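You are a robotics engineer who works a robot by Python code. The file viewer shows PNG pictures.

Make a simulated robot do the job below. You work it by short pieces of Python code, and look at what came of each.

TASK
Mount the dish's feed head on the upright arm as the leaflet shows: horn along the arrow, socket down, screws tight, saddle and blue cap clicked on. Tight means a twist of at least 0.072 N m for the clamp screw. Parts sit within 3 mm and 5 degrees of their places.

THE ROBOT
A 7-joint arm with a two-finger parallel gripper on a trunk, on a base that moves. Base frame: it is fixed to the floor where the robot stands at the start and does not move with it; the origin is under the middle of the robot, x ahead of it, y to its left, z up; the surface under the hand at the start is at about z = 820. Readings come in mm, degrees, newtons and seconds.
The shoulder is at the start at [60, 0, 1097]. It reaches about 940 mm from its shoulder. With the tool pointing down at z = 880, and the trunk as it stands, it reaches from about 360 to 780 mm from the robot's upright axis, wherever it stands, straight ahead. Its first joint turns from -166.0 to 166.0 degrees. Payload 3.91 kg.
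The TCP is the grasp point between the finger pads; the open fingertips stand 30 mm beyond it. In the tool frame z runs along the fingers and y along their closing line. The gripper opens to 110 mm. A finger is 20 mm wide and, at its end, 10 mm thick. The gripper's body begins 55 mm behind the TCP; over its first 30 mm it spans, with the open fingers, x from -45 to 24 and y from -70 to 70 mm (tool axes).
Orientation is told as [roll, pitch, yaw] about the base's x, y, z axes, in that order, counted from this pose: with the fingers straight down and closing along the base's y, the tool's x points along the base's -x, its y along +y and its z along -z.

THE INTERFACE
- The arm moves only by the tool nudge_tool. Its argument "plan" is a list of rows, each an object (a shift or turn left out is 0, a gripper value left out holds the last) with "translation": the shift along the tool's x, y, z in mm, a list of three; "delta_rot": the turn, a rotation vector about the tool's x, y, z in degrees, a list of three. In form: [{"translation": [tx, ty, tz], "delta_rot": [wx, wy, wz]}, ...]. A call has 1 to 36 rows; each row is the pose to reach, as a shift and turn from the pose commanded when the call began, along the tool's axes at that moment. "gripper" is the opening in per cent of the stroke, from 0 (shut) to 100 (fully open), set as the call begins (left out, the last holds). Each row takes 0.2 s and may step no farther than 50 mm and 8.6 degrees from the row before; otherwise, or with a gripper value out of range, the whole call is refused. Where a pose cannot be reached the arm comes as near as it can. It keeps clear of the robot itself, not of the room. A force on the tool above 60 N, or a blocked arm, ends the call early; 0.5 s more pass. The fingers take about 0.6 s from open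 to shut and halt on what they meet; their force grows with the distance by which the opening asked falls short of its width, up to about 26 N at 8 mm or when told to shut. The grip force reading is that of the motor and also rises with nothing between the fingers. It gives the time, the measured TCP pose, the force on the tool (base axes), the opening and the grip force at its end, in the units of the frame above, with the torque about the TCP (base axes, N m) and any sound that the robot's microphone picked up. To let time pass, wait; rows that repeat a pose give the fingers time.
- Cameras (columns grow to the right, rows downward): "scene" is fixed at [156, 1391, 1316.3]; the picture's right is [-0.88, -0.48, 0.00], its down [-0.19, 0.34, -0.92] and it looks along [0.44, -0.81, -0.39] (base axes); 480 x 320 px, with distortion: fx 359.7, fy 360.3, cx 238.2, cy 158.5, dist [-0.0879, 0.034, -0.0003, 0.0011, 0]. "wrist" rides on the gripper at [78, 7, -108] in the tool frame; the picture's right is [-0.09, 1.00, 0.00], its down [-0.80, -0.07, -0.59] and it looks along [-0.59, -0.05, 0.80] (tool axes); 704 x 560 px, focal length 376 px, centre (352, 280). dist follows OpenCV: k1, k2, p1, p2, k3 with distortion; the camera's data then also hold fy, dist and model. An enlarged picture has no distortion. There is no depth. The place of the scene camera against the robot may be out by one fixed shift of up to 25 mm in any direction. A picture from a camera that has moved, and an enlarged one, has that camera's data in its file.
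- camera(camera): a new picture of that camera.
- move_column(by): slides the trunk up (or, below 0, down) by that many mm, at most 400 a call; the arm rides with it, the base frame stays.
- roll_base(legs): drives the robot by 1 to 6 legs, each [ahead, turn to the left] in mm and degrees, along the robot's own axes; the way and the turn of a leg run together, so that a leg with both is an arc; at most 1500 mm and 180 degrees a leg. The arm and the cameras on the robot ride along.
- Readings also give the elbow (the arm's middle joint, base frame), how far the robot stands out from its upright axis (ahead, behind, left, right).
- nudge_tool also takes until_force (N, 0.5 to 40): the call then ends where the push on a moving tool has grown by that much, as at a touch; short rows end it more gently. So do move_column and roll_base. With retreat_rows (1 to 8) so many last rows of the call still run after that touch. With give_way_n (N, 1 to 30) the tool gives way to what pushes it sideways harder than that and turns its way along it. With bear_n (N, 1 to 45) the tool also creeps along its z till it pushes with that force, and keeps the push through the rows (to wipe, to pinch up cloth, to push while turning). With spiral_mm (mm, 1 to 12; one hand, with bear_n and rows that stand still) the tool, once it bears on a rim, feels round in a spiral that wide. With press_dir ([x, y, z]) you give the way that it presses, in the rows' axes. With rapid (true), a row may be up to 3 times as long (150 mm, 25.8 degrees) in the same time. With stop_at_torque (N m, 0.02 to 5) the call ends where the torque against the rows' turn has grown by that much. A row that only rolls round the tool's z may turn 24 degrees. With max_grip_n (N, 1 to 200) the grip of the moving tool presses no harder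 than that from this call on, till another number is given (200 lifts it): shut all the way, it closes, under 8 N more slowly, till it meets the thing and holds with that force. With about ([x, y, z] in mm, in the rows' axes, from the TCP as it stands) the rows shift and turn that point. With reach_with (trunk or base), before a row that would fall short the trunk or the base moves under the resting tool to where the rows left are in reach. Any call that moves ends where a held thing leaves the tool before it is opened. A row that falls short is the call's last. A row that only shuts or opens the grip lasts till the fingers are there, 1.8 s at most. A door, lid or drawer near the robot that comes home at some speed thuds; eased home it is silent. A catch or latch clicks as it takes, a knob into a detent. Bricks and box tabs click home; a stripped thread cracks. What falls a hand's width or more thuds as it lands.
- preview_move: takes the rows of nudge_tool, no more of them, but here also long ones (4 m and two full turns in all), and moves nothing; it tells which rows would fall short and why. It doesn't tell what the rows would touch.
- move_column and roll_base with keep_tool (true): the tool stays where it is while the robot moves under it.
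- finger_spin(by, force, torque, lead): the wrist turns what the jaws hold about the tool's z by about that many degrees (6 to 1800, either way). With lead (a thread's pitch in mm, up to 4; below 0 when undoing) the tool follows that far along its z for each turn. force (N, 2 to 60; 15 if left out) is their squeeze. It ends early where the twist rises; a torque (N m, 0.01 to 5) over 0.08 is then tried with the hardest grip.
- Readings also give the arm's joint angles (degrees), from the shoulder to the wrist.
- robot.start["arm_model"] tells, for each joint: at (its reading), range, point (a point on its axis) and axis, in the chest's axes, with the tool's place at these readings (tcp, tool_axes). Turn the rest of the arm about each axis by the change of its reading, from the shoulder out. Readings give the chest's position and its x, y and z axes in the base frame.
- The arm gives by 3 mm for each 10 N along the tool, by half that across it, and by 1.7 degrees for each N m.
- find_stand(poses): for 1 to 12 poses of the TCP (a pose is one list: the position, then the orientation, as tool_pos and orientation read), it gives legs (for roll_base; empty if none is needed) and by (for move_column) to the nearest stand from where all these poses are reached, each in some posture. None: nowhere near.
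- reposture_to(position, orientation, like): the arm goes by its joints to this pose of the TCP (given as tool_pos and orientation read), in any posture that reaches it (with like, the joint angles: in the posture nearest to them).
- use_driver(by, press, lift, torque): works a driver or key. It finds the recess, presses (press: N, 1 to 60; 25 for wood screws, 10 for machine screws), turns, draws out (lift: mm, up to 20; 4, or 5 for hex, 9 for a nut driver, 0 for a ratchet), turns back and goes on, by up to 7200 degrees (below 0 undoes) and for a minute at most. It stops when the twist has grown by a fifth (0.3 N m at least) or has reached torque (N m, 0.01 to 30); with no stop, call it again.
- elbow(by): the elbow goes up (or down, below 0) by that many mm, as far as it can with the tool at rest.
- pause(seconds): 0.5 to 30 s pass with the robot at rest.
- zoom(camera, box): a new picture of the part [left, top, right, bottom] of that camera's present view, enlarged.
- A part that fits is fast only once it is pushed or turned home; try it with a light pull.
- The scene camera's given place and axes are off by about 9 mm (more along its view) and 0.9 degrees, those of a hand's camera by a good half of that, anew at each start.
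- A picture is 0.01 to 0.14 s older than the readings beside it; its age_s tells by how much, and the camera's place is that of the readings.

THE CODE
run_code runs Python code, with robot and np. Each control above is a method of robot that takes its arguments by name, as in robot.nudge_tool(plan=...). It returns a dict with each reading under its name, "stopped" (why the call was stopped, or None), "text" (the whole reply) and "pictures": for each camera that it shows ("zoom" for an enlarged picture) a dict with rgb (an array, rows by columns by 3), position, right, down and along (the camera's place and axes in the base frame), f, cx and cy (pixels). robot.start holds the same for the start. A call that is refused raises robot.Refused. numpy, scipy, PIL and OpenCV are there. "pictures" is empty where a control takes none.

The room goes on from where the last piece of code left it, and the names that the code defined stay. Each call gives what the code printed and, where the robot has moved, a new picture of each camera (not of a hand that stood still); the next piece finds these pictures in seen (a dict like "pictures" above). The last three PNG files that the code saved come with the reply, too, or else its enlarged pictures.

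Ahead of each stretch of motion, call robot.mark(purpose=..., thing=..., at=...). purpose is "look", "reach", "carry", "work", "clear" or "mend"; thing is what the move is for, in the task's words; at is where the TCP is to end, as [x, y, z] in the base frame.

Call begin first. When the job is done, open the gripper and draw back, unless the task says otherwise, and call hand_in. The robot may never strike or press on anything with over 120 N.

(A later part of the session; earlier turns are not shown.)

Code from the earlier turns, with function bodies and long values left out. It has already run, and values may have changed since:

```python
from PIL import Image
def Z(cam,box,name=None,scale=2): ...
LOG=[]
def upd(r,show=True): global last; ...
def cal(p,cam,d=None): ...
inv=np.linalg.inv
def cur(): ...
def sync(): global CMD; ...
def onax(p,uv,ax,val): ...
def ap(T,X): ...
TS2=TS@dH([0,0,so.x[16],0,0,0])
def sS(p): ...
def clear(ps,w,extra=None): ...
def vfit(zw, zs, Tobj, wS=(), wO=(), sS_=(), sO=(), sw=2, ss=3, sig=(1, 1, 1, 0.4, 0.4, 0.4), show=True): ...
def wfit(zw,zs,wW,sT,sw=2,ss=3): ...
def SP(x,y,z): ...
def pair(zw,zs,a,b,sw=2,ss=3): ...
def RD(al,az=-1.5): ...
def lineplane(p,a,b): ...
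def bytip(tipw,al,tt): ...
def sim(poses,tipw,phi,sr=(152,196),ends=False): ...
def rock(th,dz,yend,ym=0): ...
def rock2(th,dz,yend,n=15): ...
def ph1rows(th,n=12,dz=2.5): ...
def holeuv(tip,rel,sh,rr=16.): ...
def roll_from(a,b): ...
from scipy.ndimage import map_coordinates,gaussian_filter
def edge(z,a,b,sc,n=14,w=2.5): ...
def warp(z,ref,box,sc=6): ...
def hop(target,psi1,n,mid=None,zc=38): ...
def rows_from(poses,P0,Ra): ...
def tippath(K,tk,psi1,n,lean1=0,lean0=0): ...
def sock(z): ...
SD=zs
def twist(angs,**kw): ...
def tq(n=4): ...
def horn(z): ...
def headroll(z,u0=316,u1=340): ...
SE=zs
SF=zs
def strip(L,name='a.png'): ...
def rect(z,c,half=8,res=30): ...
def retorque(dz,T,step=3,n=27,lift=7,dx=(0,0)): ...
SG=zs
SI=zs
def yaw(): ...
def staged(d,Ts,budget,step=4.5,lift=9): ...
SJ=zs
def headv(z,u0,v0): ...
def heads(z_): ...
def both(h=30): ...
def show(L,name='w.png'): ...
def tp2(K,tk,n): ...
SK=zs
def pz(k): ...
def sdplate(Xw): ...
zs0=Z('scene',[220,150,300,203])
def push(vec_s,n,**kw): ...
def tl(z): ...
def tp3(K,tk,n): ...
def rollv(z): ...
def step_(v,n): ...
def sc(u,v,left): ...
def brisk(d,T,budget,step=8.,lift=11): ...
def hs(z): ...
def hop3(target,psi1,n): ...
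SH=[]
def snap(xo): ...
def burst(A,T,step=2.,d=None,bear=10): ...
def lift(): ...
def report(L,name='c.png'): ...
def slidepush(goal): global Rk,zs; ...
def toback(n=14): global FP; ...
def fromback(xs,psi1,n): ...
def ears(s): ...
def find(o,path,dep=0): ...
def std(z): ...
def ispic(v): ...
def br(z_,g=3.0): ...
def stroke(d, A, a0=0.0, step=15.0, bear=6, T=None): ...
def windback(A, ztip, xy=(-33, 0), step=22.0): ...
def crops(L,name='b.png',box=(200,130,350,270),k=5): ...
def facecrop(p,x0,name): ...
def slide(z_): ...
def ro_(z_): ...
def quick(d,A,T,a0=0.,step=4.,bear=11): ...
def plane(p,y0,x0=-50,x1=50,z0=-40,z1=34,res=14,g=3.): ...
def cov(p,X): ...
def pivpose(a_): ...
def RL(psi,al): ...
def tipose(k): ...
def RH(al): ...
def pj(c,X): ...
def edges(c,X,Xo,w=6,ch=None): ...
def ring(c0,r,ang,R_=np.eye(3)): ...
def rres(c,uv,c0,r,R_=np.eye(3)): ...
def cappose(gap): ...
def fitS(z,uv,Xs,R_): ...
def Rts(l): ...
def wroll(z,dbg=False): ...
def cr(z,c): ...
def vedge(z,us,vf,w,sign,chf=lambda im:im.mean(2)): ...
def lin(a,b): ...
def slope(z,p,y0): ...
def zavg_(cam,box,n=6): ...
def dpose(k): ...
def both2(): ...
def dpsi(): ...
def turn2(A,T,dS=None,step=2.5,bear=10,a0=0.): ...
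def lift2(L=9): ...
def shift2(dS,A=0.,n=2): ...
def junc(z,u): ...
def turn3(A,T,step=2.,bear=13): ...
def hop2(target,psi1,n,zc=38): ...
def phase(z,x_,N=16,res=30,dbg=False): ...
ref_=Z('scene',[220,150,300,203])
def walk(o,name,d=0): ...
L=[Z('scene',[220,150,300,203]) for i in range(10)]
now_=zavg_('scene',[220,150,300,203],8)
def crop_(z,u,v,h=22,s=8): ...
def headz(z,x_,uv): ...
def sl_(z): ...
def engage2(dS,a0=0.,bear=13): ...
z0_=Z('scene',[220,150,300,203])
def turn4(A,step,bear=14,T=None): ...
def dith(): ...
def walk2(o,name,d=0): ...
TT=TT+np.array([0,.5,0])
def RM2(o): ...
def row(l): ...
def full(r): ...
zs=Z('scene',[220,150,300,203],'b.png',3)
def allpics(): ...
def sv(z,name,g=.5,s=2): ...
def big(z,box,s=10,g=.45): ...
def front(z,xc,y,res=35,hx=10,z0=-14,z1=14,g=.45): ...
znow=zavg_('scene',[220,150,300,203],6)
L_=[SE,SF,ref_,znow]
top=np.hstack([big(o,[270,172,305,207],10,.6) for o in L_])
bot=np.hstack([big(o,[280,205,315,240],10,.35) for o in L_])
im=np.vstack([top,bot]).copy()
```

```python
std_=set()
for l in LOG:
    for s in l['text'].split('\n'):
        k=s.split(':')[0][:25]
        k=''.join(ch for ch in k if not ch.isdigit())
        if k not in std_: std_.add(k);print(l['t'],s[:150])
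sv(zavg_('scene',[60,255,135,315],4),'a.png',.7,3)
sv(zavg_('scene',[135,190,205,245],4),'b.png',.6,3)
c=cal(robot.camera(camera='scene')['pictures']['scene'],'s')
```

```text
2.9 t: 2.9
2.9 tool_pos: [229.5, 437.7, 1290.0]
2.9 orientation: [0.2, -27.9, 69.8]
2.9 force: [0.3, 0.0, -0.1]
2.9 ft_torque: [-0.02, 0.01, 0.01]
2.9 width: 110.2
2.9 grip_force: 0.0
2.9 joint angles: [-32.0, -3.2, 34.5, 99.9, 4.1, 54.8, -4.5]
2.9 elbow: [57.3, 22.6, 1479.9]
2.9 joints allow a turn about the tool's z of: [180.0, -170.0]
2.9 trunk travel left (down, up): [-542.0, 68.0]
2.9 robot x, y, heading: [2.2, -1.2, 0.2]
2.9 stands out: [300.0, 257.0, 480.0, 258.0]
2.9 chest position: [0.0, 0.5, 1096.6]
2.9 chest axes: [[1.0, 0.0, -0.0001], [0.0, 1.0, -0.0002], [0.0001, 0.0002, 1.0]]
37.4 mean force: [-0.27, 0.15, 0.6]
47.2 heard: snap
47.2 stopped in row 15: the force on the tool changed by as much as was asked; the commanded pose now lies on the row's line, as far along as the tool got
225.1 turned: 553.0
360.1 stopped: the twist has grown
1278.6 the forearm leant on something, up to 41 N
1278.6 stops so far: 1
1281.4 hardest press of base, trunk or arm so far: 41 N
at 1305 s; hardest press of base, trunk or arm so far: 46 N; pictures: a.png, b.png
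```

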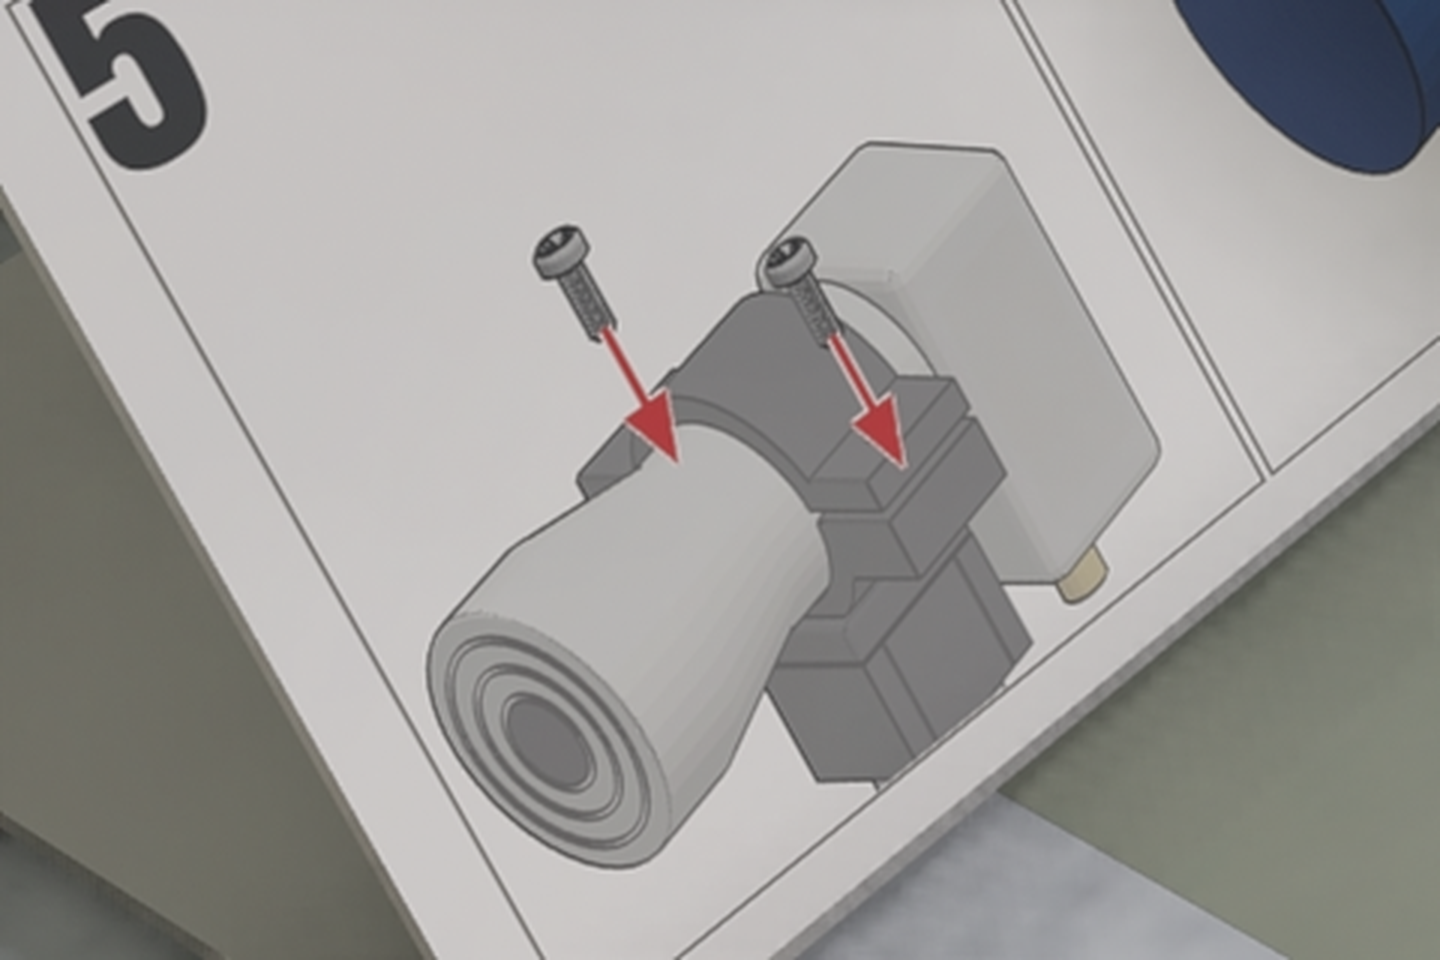

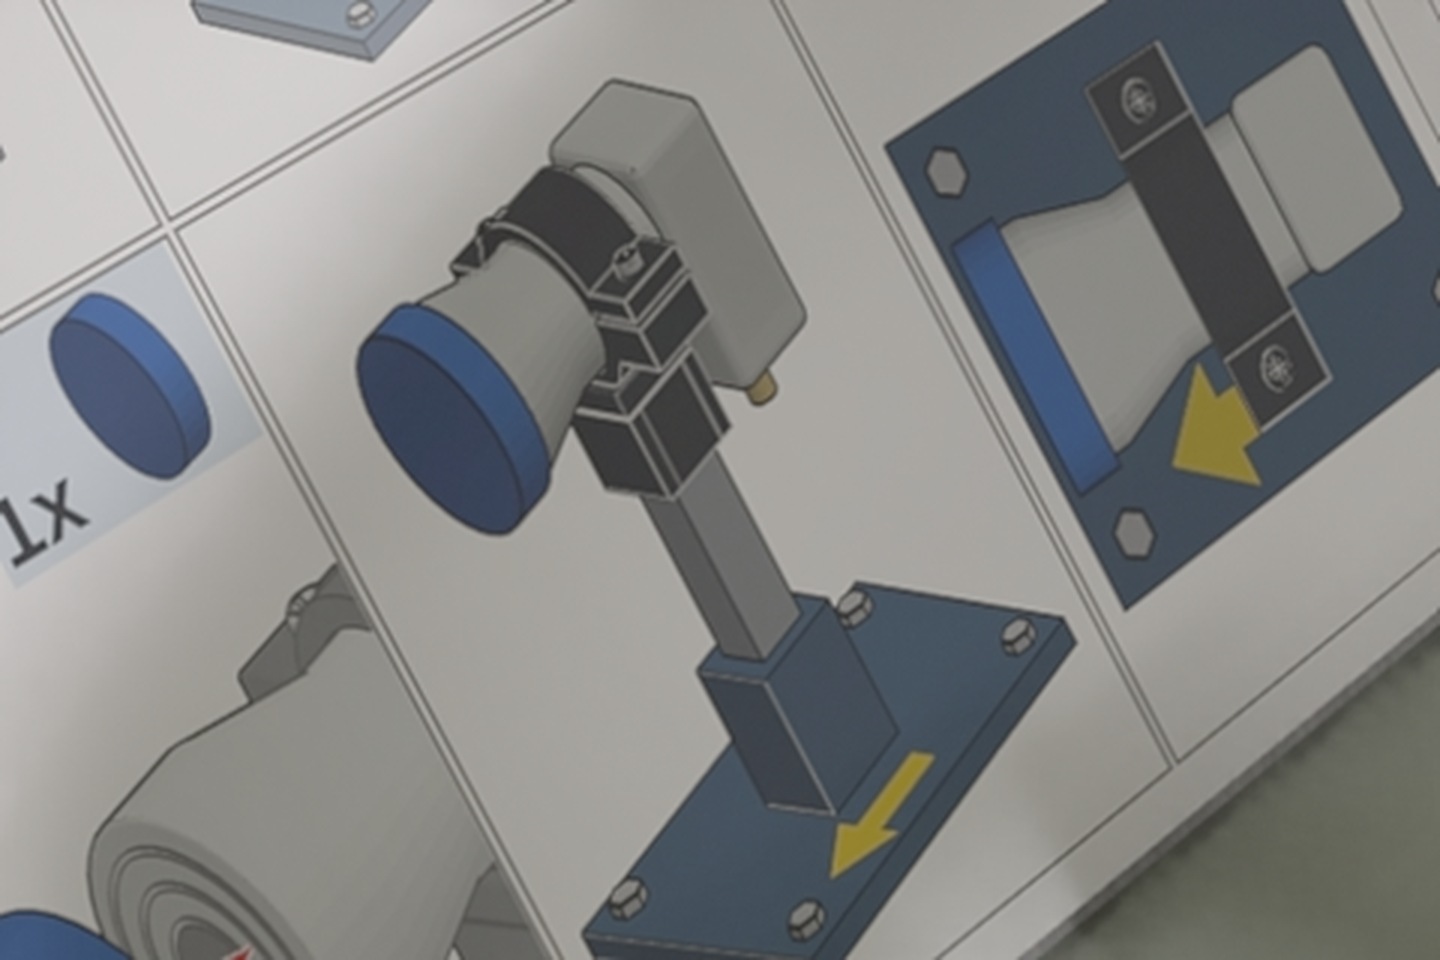

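```python
r,z=turn4(16,1.5,14,0.16);full(r);print(row(r))
zw=Z('wrist',[305,0,375,56],'a.png',2);print(phase(zw,-33))
```

```text
T 0.16 turned 16.1 psi 232.4 1310.8 [-0.3, -1.1, 15.0] [-0.02, -0.14, 0.13]  None roll 4.81  slide -3.49 near 71.34 far 57.56 304.5 457.5
    [] q [ 48. -22.  42. 111.  34.  74. -67.] elbow [33.1, 770.5, 1353.2] chest [26.1, 668.7, 988.1]
1310.8 psi 232.5 tip [-29.2   0.5   8.6] F [-0.3, -1.1, 15.0] Tz 0.14  
6.7
at 1311 s; hardest press of base, trunk or arm so far: 46 N; pictures: scene, wrist, a.png
```

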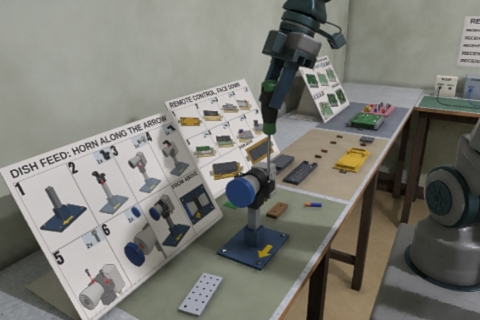

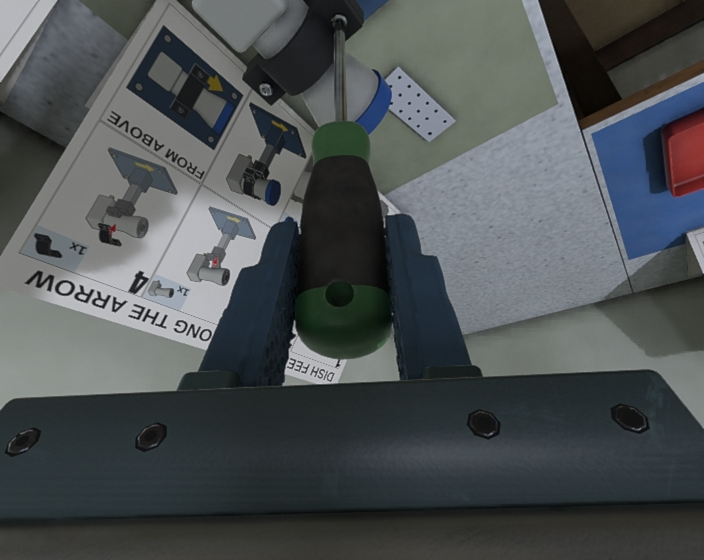

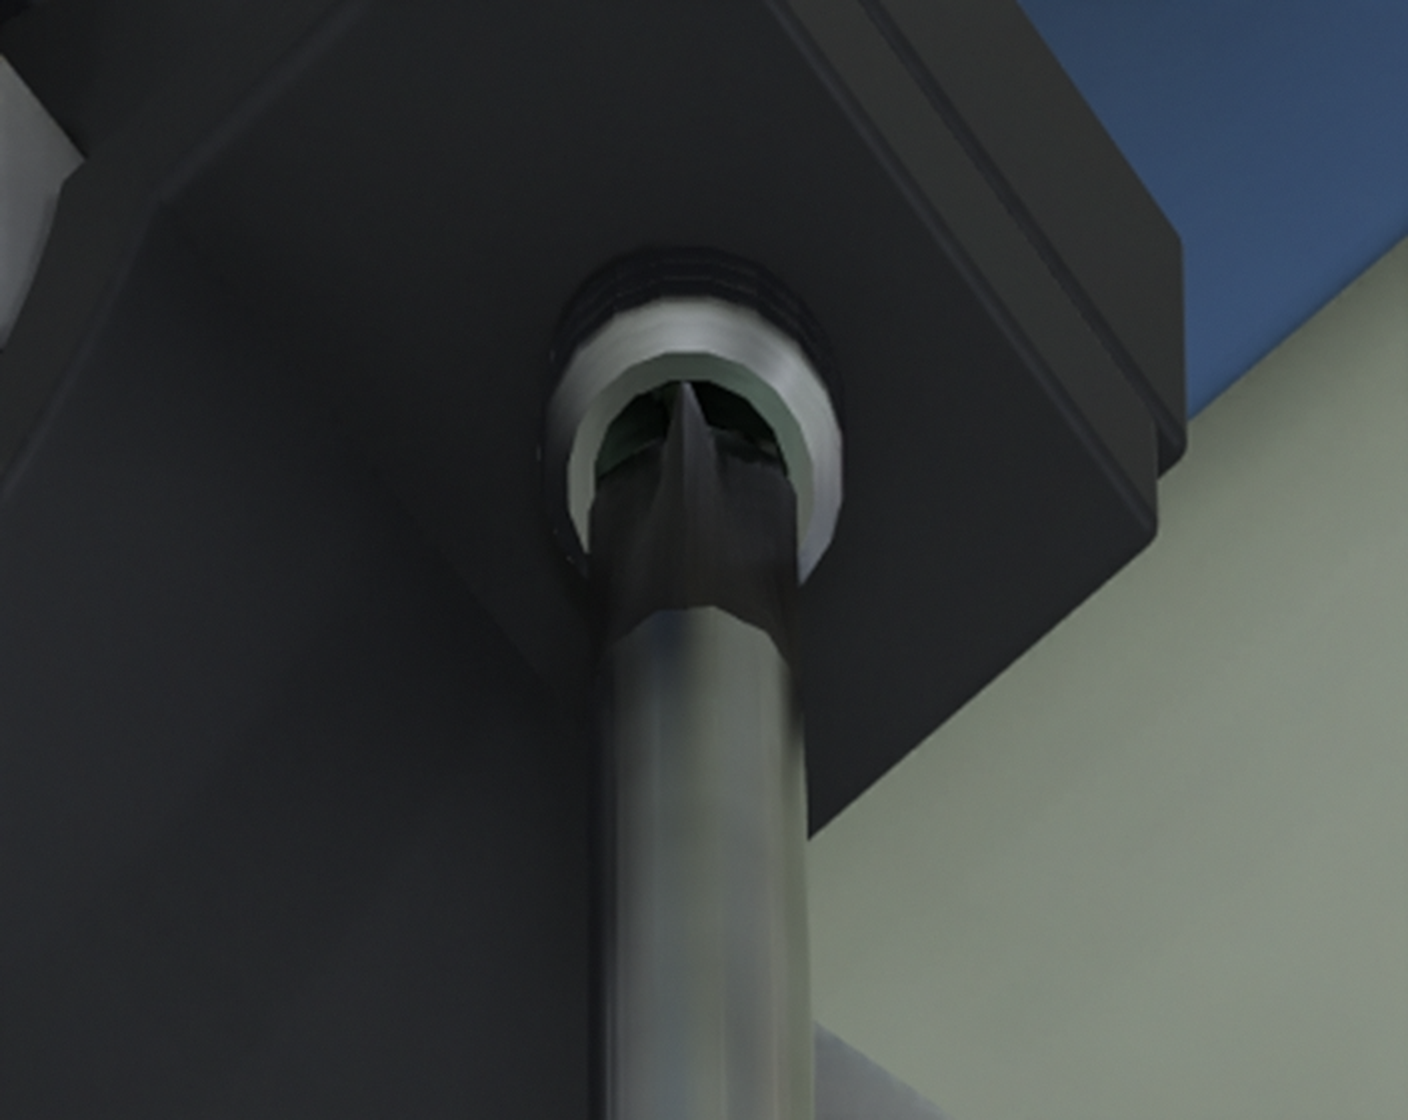

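```python
def hz(o,x_,rings=((4.6,-1.3),)):
    c=sS(o);im=gaussian_filter(np.log(np.array(o['rgb'],float).mean(2)+15),.5);gy,gx=np.gradient(im)
    X0=onax(c,np.array([863,549] if x_<0 else [360,428])/3,1,0);az=np.degrees(np.arctan2(c['position'][1]-X0[1],c['position'][0]-X0[0]))
    res=[]
    for a in az+np.arange(-62,63,2.):
        zz=np.arange(-2.8,.2,.02);P_=X0+np.c_[np.full_like(zz,4.6*np.cos(np.radians(a))),np.full_like(zz,4.6*np.sin(np.radians(a))),zz]
        p=pj(c,P_);g=-map_coordinates(gy,[p[:,1]-.5,p[:,0]-.5],order=3);res.append(zz[g.argmax()])
    return np.array(res)
znow2=zavg_('scene',[220,150,300,203],4)
r0={x_:hz(ref_,x_) for x_ in (-33,33)}
def dz_(o,x_):
    d=hz(o,x_)-r0[x_];m=np.median(d);return d[abs(d-m)<.4].mean()
for n_,o in [('SD',SD),('SE',SE),('SF',SF),('SG',SG),('SI',SI),('SJ',SJ),('SK',SK),('zs0',zs0),('ref_',ref_),('L0',L[0]),('now_',now_),('z0_',z0_),('161',zs),('188',znow),('204',znow2)]+[('SH%d t%.0f y%.0f'%(i,SH[i][0],SH[i][1]),SH[i][3]) for i in (0,9,10,11,12,13,14,16,20,24,25,26,27,28,29,30,31,32,34,41,42,43,44,45,46,47,48,49)]:
    print('%-18s near %.2f far %.2f'%(n_,dz_(o,-33),dz_(o,33)),headroll(o,306,345))
```

```text
SD                 near -0.32 far 1.27 roll -1.13  slide 0.29
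SE                 near -0.35 far 1.28 roll -1.06  slide 0.18
SF                 near 0.26 far -0.04 roll 1.18  slide -0.93
SG                 near 0.26 far -0.03 roll 1.26  slide -1.63
SI                 near 0.20 far 0.16 roll -1.38  slide -2.13
SJ                 near -0.09 far 0.36 roll -4.62  slide -2.79
SK                 near -0.05 far 0.21 roll -5.37  slide -0.06
zs0                near -0.05 far 0.26 roll 4.56  slide 1.44
ref_               near 0.00 far 0.00 roll 4.92  slide -0.73
L0                 near 0.00 far 0.00 roll 4.91  slide -0.73
now_               near -0.04 far 0.00 roll 4.72  slide -1.55
z0_                near -0.09 far 0.02 roll 4.76  slide -2.15
161                near -0.20 far 0.27 roll 4.57  slide -2.65
188                near -0.25 far 0.29 roll 4.58  slide -3.23
204                near -0.28 far 0.33 roll 4.75  slide -3.72
SH0 t704 y139      near 0.25 far 0.09 roll -2.00  slide 1.32
SH9 t722 y71       near 0.30 far -0.03 roll 1.77  slide -0.49
SH10 t726 y74      near 0.30 far -0.04 roll 1.66  slide -0.46
SH11 t732 y29      near 0.14 far 0.16 roll -1.22  slide -0.70
SH12 t736 y-1      near 0.08 far 0.32 roll -1.41  slide -0.85
SH13 t737 y2       near 0.10 far 0.29 roll -1.28  slide -0.93
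SH14 t750 y48      near 0.15 far 0.30 roll -0.83  slide 2.45
SH16 t756 y8       near 0.33 far 0.19 roll 0.89  slide 2.21
SH20 t768 y-72     near 0.32 far 0.02 roll 1.09  slide 2.14
SH24 t778 y-109    near 0.30 far -0.03 roll 1.71  slide 1.34
SH25 t782 y-107    near 0.29 far -0.03 roll 1.68  slide 1.35
SH26 t785 y-83     near 0.29 far -0.02 roll -1.09  slide 0.94
SH27 t788 y-107    near 0.25 far -0.00 roll -1.40  slide 0.69
SH28 t790 y-117    near 0.22 far 0.07 roll -1.33  slide 0.48
SH29 t791 y-127    near 0.21 far 0.16 roll -1.16  slide 0.56
SH30 t792 y-124    near 0.24 far 0.13 roll -0.99  slide 0.30
SH31 t796 y-44     near 0.37 far 0.15 roll -1.43  slide -0.01
SH32 t797 y-46     near 0.39 far 0.14 roll -1.18  slide 0.05
SH34 t812 y-22     near 0.46 far -0.02 roll 1.15  slide -0.23
SH41 t965 y-138    near 0.46 far -0.03 roll -1.30  slide -0.29
SH42 t979 y6       near 0.15 far 0.14 roll -1.32  slide -0.40
SH43 t1003 y-22    near 0.59 far -0.04 roll 0.05  slide 1.85
SH44 t1019 y-73    near 0.39 far -0.03 roll -3.83  slide 1.43
SH45 t1022 y-113   near 0.32 far -0.02 roll -4.42  slide 1.42
SH46 t1024 y-153   near 0.23 far -0.02 roll -4.83  slide 1.42
SH47 t1038 y-41    near 0.13 far -0.02 roll -5.08  slide 1.08
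SH48 t1044 y-56    near 0.06 far -0.01 roll -5.12  slide 0.86
SH49 t1052 y-76    near 0.05 far -0.00 roll -5.18  slide 0.74
at 1314 s; hardest press of base, trunk or arm so far: 46 N; pictures: 2912_zoom.png, 2913_zoom.png, 2914_zoom.png
```

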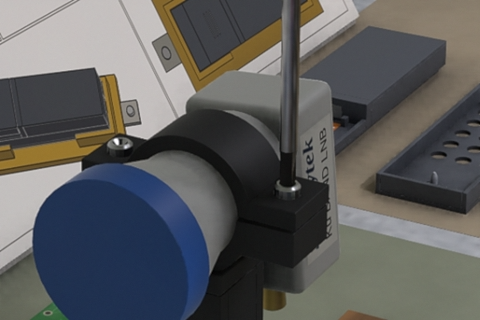

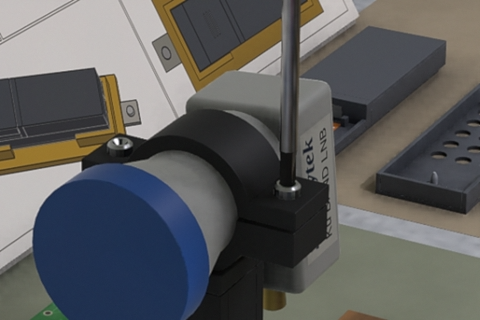

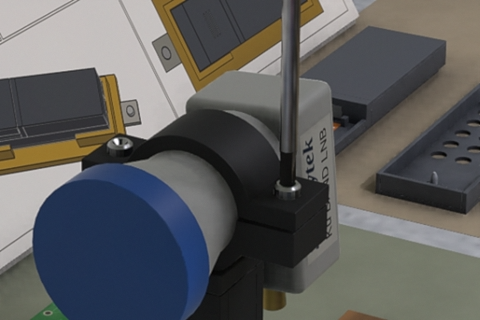

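```python
robot.mark(purpose='work',thing='clamp screw',at=[float(x) for x in cur()[0]+[0,0,7]])
def rewind(A=90,L=11,n=12,lat=(0,0)):
    R_=cur()[1];dn=R_.T@np.array([0,0,-1.]);d=R_.T@TS2[:3,:3]@np.array([lat[0],lat[1],0.]);w=np.ones(n);w[[0,-1]]=.5;w=np.cumsum(w)/w.sum()
    rows=[dict(translation=(-dn*L*t).tolist()) for t in (.55,.95)]+[dict(translation=(-dn*L+d*u).tolist(),delta_rot=(-dn*A*u).tolist()) for u in w]
    r=upd(robot.nudge_tool(plan=rows,about=TT.tolist()),False);sync();print(row(r));full(r);return r
r=rewind(90,11,12,(-3.5,1.5))
zw=Z('wrist',[305,0,375,56],'a.png',2);zs=Z('scene',[220,150,300,203],'b.png',3);print(phase(zw,-33),dz_(zs,-33),dz_(zs,33),headroll(zs,306,345))
```

```text
1319.7 psi 322.0 tip [-34.    4.   14.6] F [0.3, 0.9, -1.4] Tz -0.01  
    [] q [  31.    6.   43.   91.   14.   99. -131.] elbow [157.5, 650.7, 1360.9] chest [26.4, 669.6, 988.0]
5.7 -0.2453968253968256 0.28888888888888914 roll 4.26  slide -3.67
at 1320 s; hardest press of base, trunk or arm so far: 46 N; pictures: scene, wrist, a.png, b.png
```

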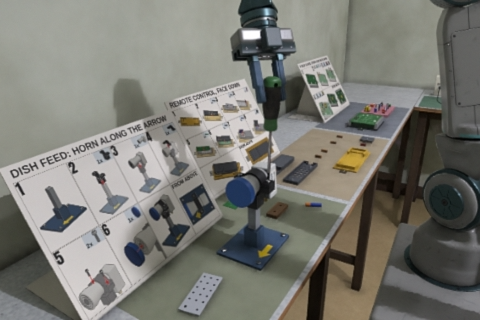

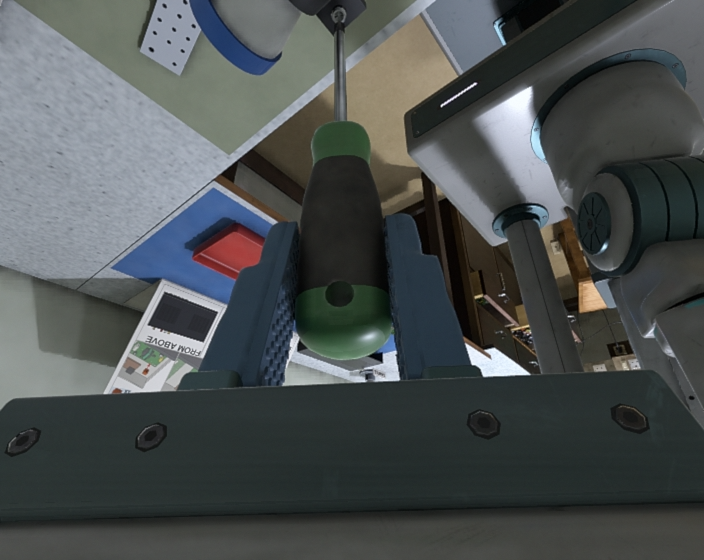

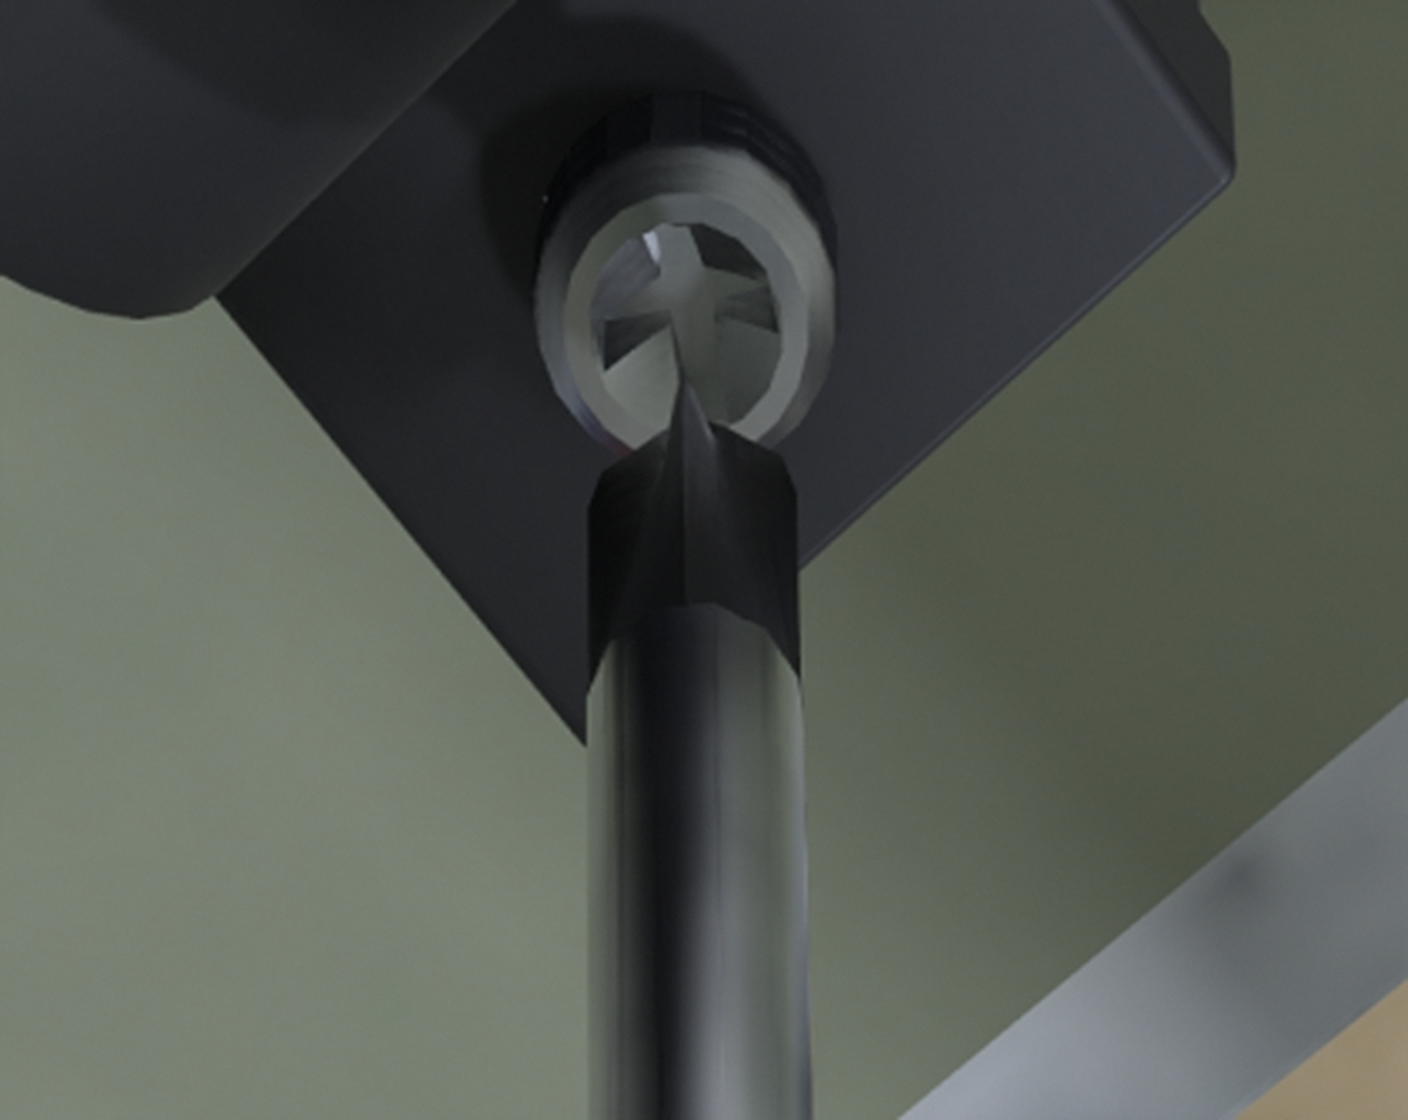

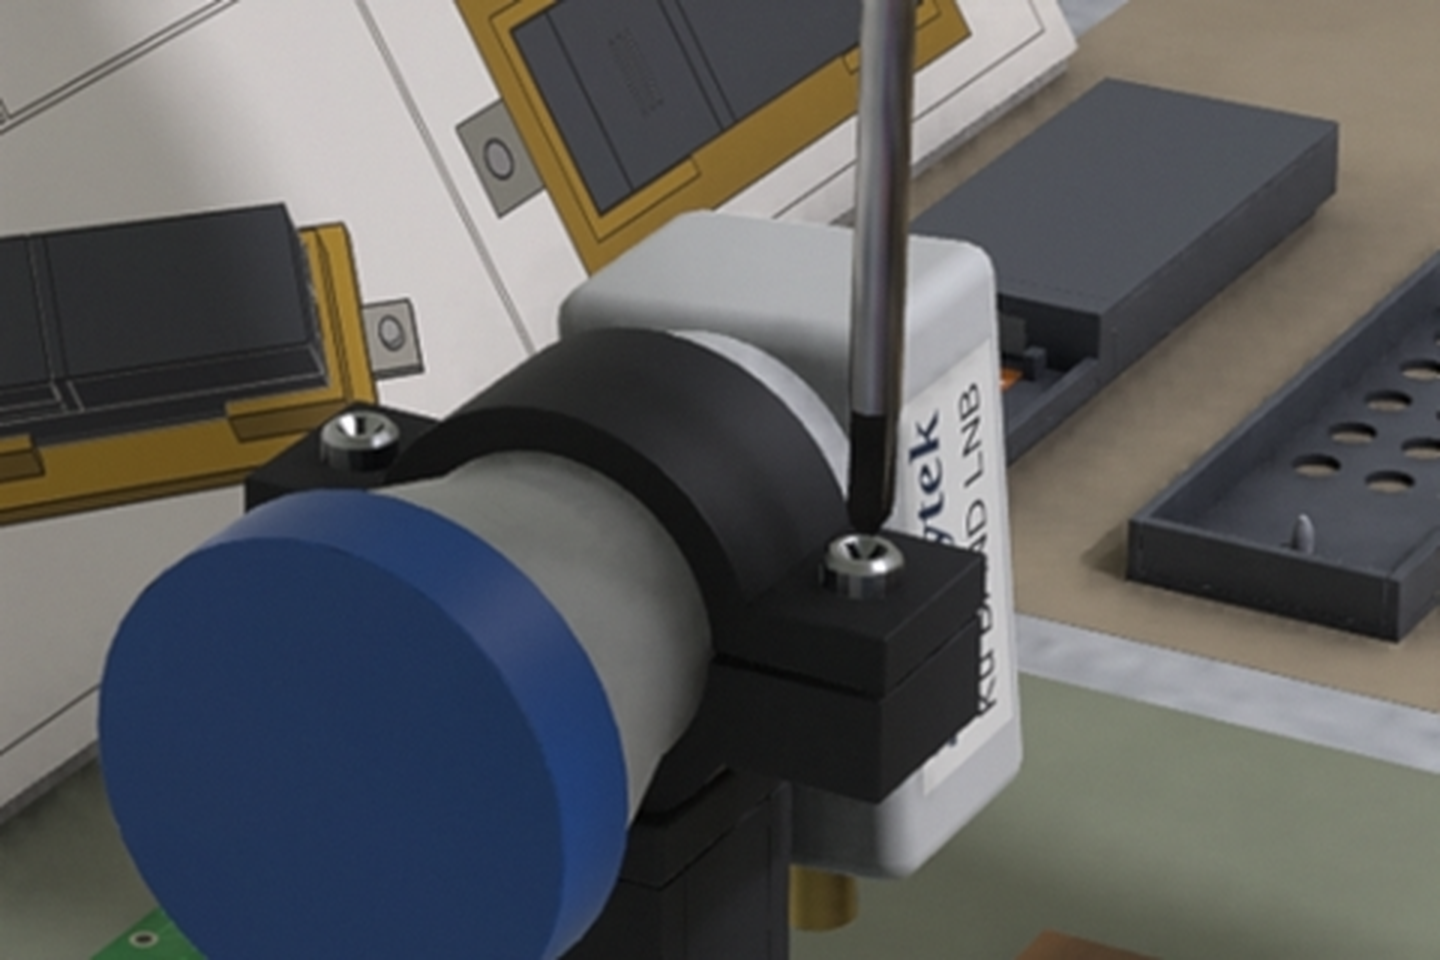

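```python
Xh=pair(zw,zs,(686,325),(863,550))[0];Xj=pair(zw,zs,(694,712),(875,409))[0];dS=Xh-(Xj-[0,0,15.5]);print(Xh,Xj,dS)
r=engage2(dS);full(r)
zs=Z('scene',[220,150,300,203]);j=junc(zs,288);print(j)
if j>449:
    r,z=turn4(52,3,14,0.32);full(r);print(row(r),dz_(z,-33),dz_(z,33))
zw=Z('wrist',[305,0,375,56],'a.png',2);print(phase(zw,-33))
```

```text
[-32.7    0.66  11.48] [-34.33   1.37  29.46] [ 1.63 -0.71 -2.48]
engage 1321.3 [-0.5, 0.0, 11.5] [0.13, 0.05, 0.04] None None psi 322.1 tip [-31.75   2.75   9.8 ]
    [] q [  31.    7.   43.   91.   14.   98. -132.] elbow [158.9, 651.3, 1361.2] chest [25.9, 669.0, 987.8]
448.5
2.4
at 1322 s; hardest press of base, trunk or arm so far: 46 N; pictures: scene, wrist, a.png
```

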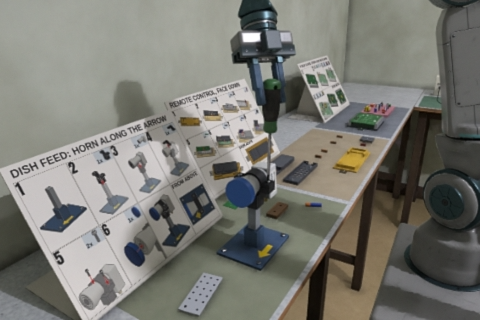

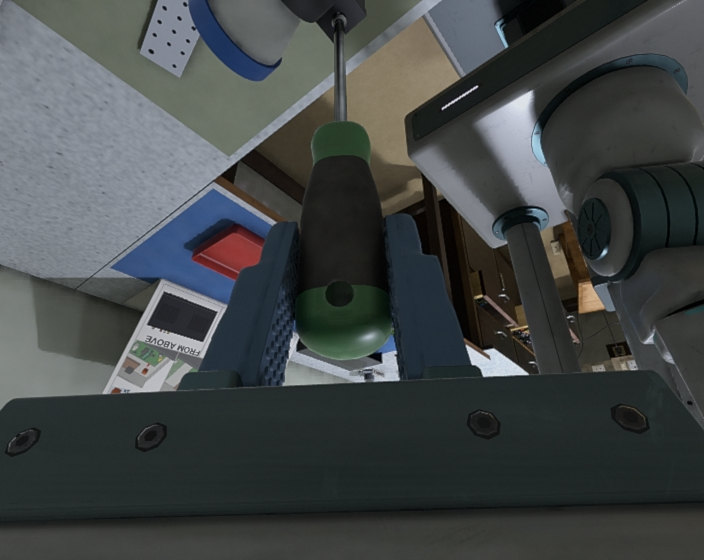

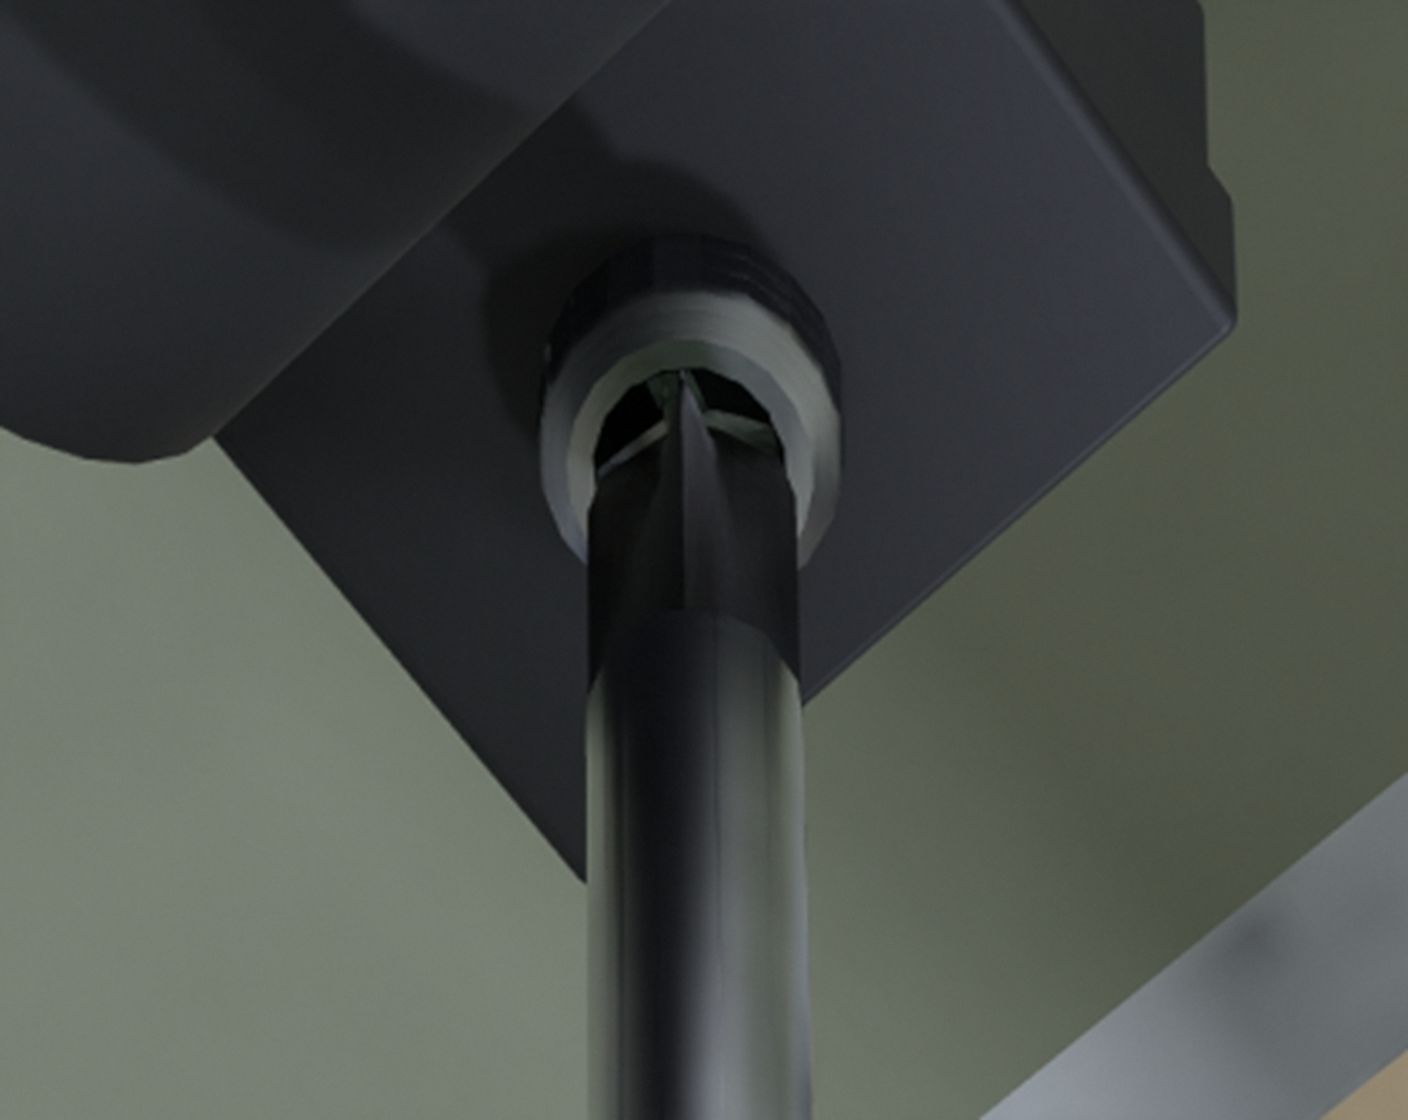

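```python
r,z=turn4(9,3,16,0.32);full(r);print(row(r))
if junc(z,288)>449 and not r['stopped']:
    r,z=turn4(43,3,16,0.2);full(r);print(row(r),dz_(z,-33),dz_(z,33))
zw=Z('wrist',[305,0,375,56],'a.png',2);print(phase(zw,-33))
```

```text
T 0.32 turned 9.1 psi 313.0 1325.4 [-0.1, -0.7, 14.8] [0.09, 0.18, 0.0]  None roll 4.46  slide -3.88 near 71.34 far 57.58 304.5 448.5
    [] q [  32.    4.   41.   94.   17.   96. -126.] elbow [145.8, 657.0, 1366.2] chest [25.8, 669.1, 987.9]
1325.4 psi 312.9 tip [-31.9   3.    9.9] F [-0.1, -0.7, 14.8] Tz -0.00  
1.8
at 1326 s; hardest press of base, trunk or arm so far: 46 N; pictures: scene, wrist, a.png
```

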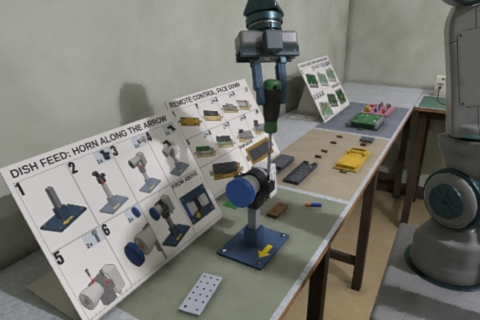

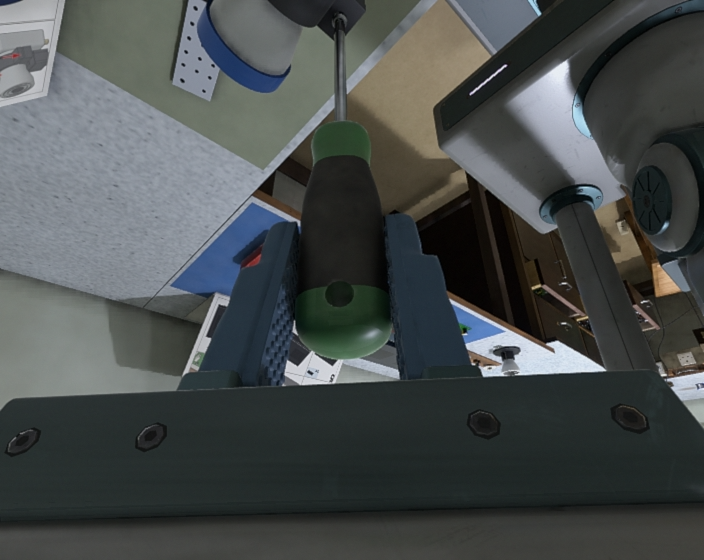

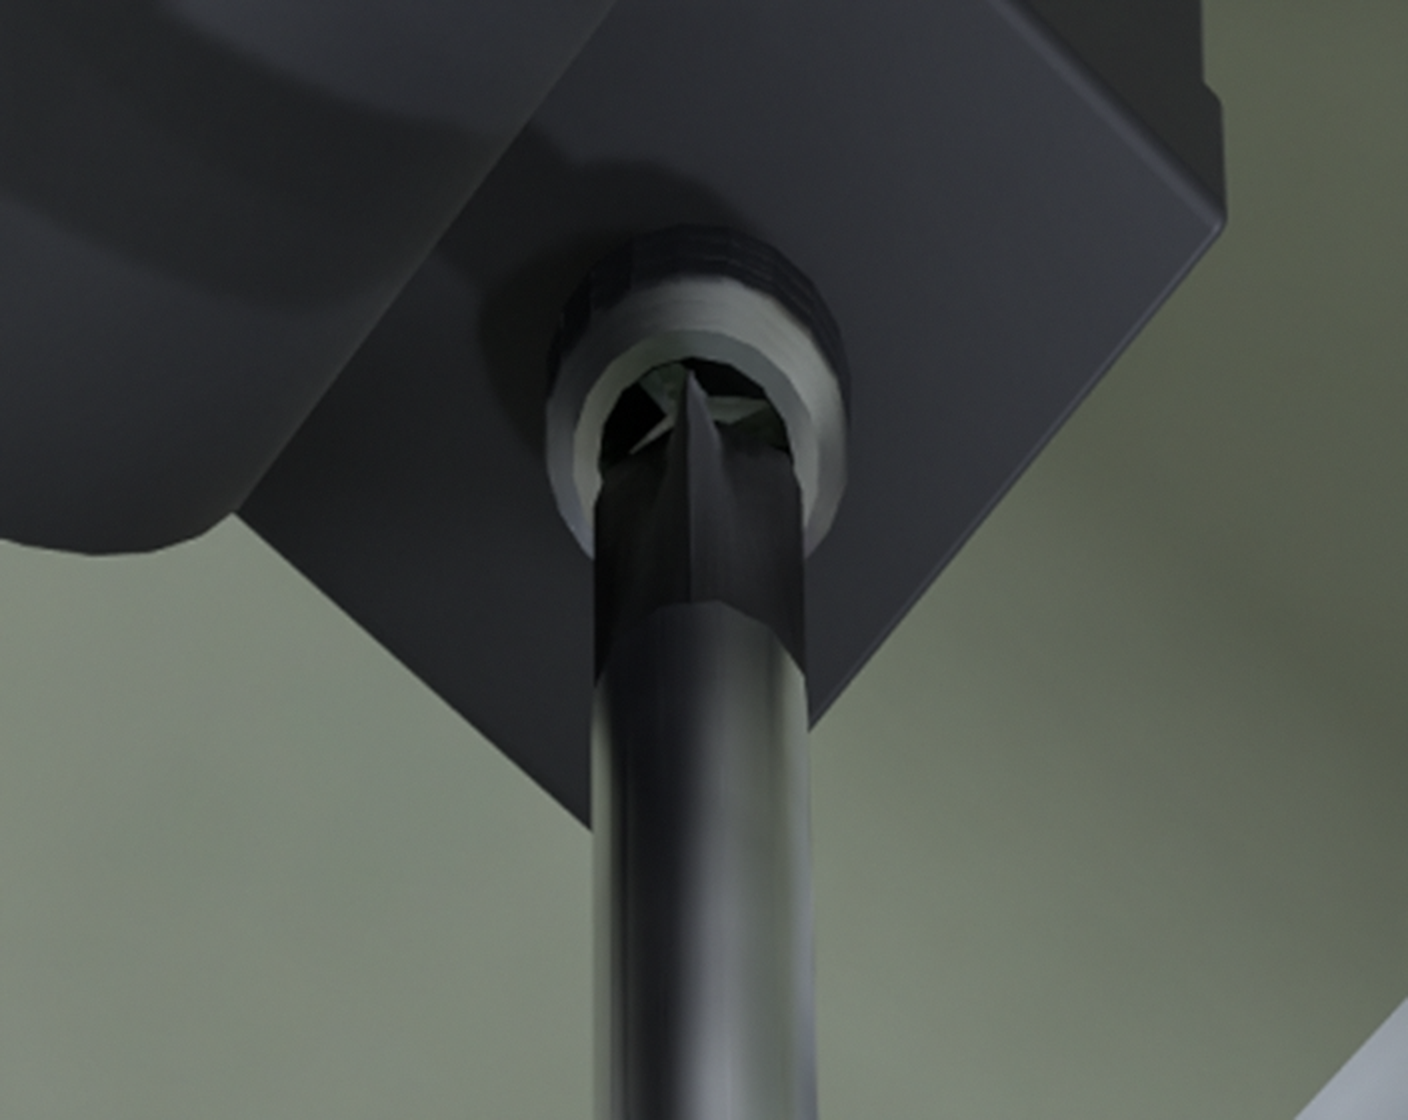

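```python
r,z=turn4(-15,2,13);full(r);print(row(r))
zw=Z('wrist',[305,0,375,56],'a.png',2);print(phase(zw,-33))
```

```text
T None turned -15.1 psi 328.1 1330.8 [0.4, 0.5, 10.3] [0.1, 0.1, 0.04]  None roll 4.45  slide -3.90 near 71.31 far 57.57 304.5 448.5
    [] q [  29.    8.   43.   90.   12.  100. -136.] elbow [165.7, 646.3, 1359.3] chest [25.9, 669.2, 987.8]
1330.8 psi 328.0 tip [-32.6   3.3   9.5] F [0.4, 0.5, 10.3] Tz 0.05  
20.8
at 1331 s; hardest press of base, trunk or arm so far: 46 N; pictures: scene, wrist, a.png
```

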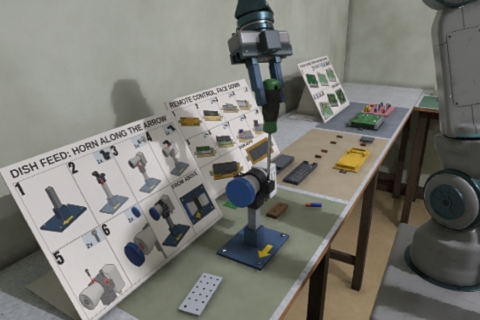

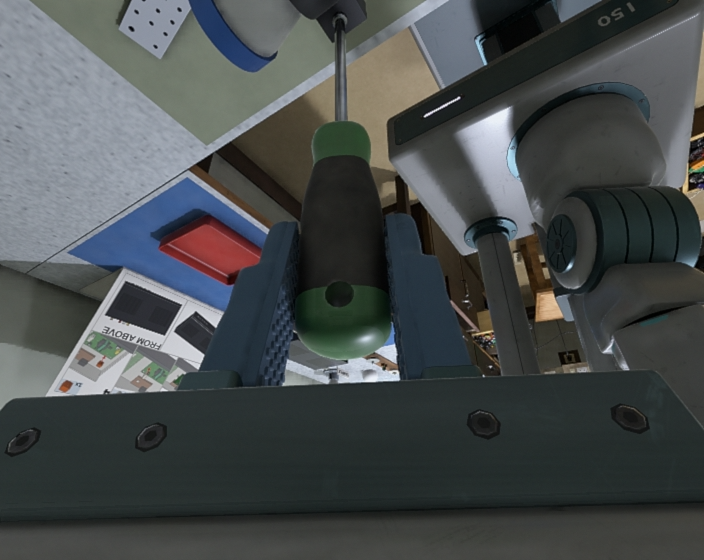

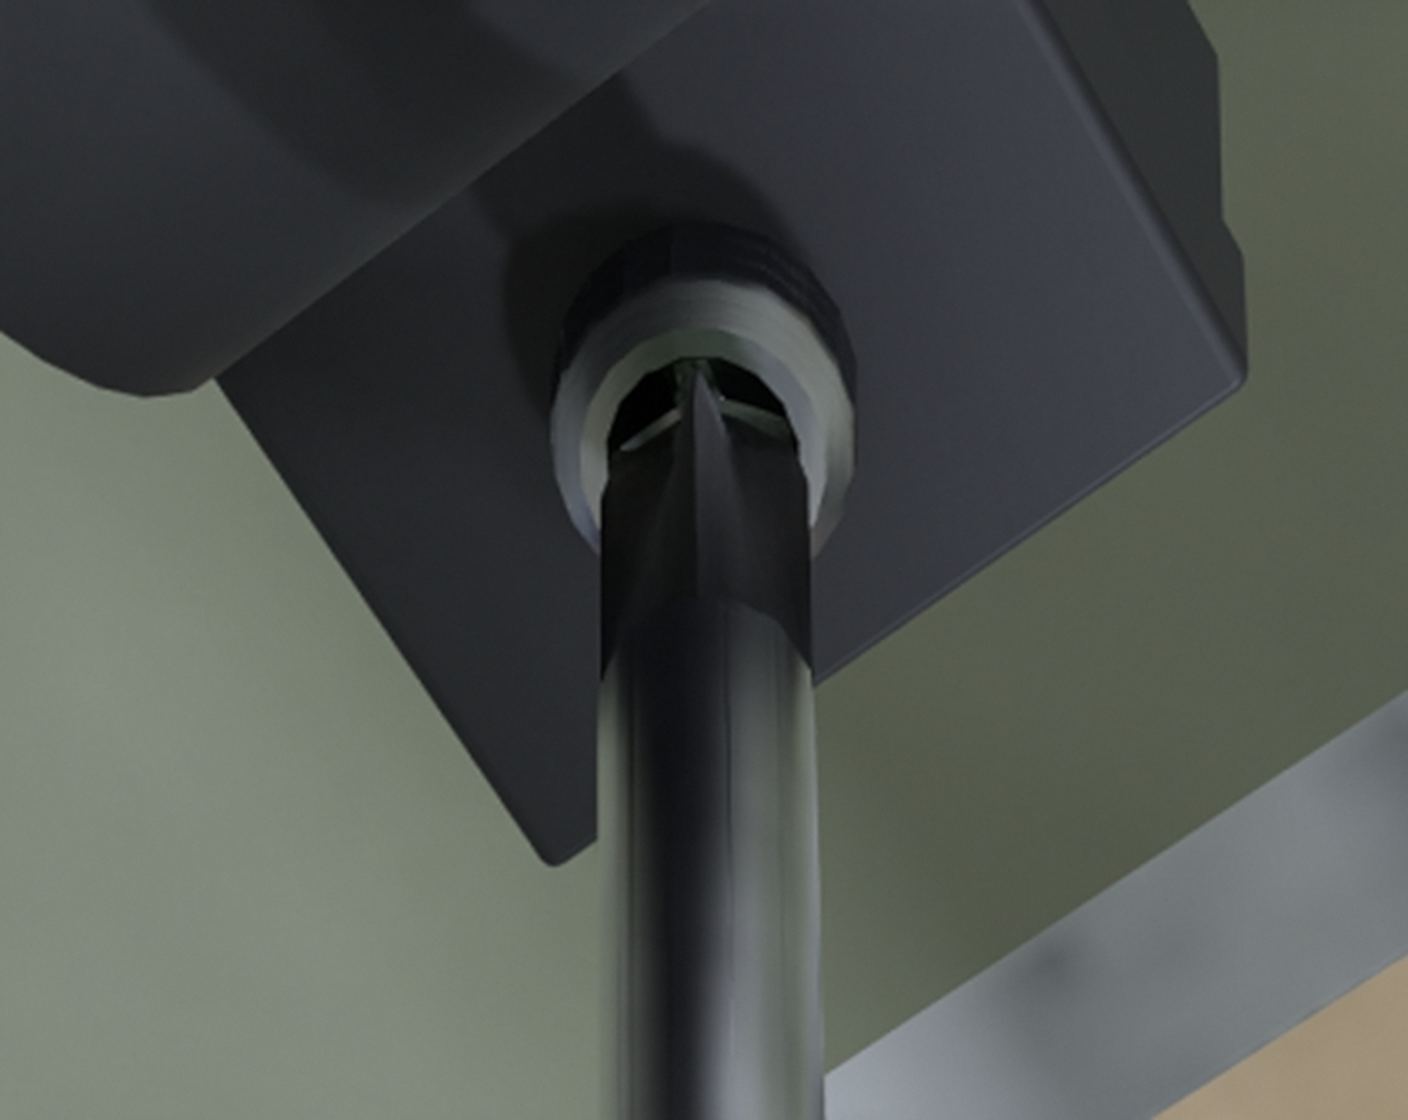

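```python
zq=zavg_('wrist',[325,10,355,34],4);sv(zq,'a.png',.45,2)
zq=zavg_('scene',[259,171,277,185],3);sv(zq,'b.png',.5,2)
```

```text
at 1334 s; hardest press of base, trunk or arm so far: 46 N; pictures: a.png, b.png
```

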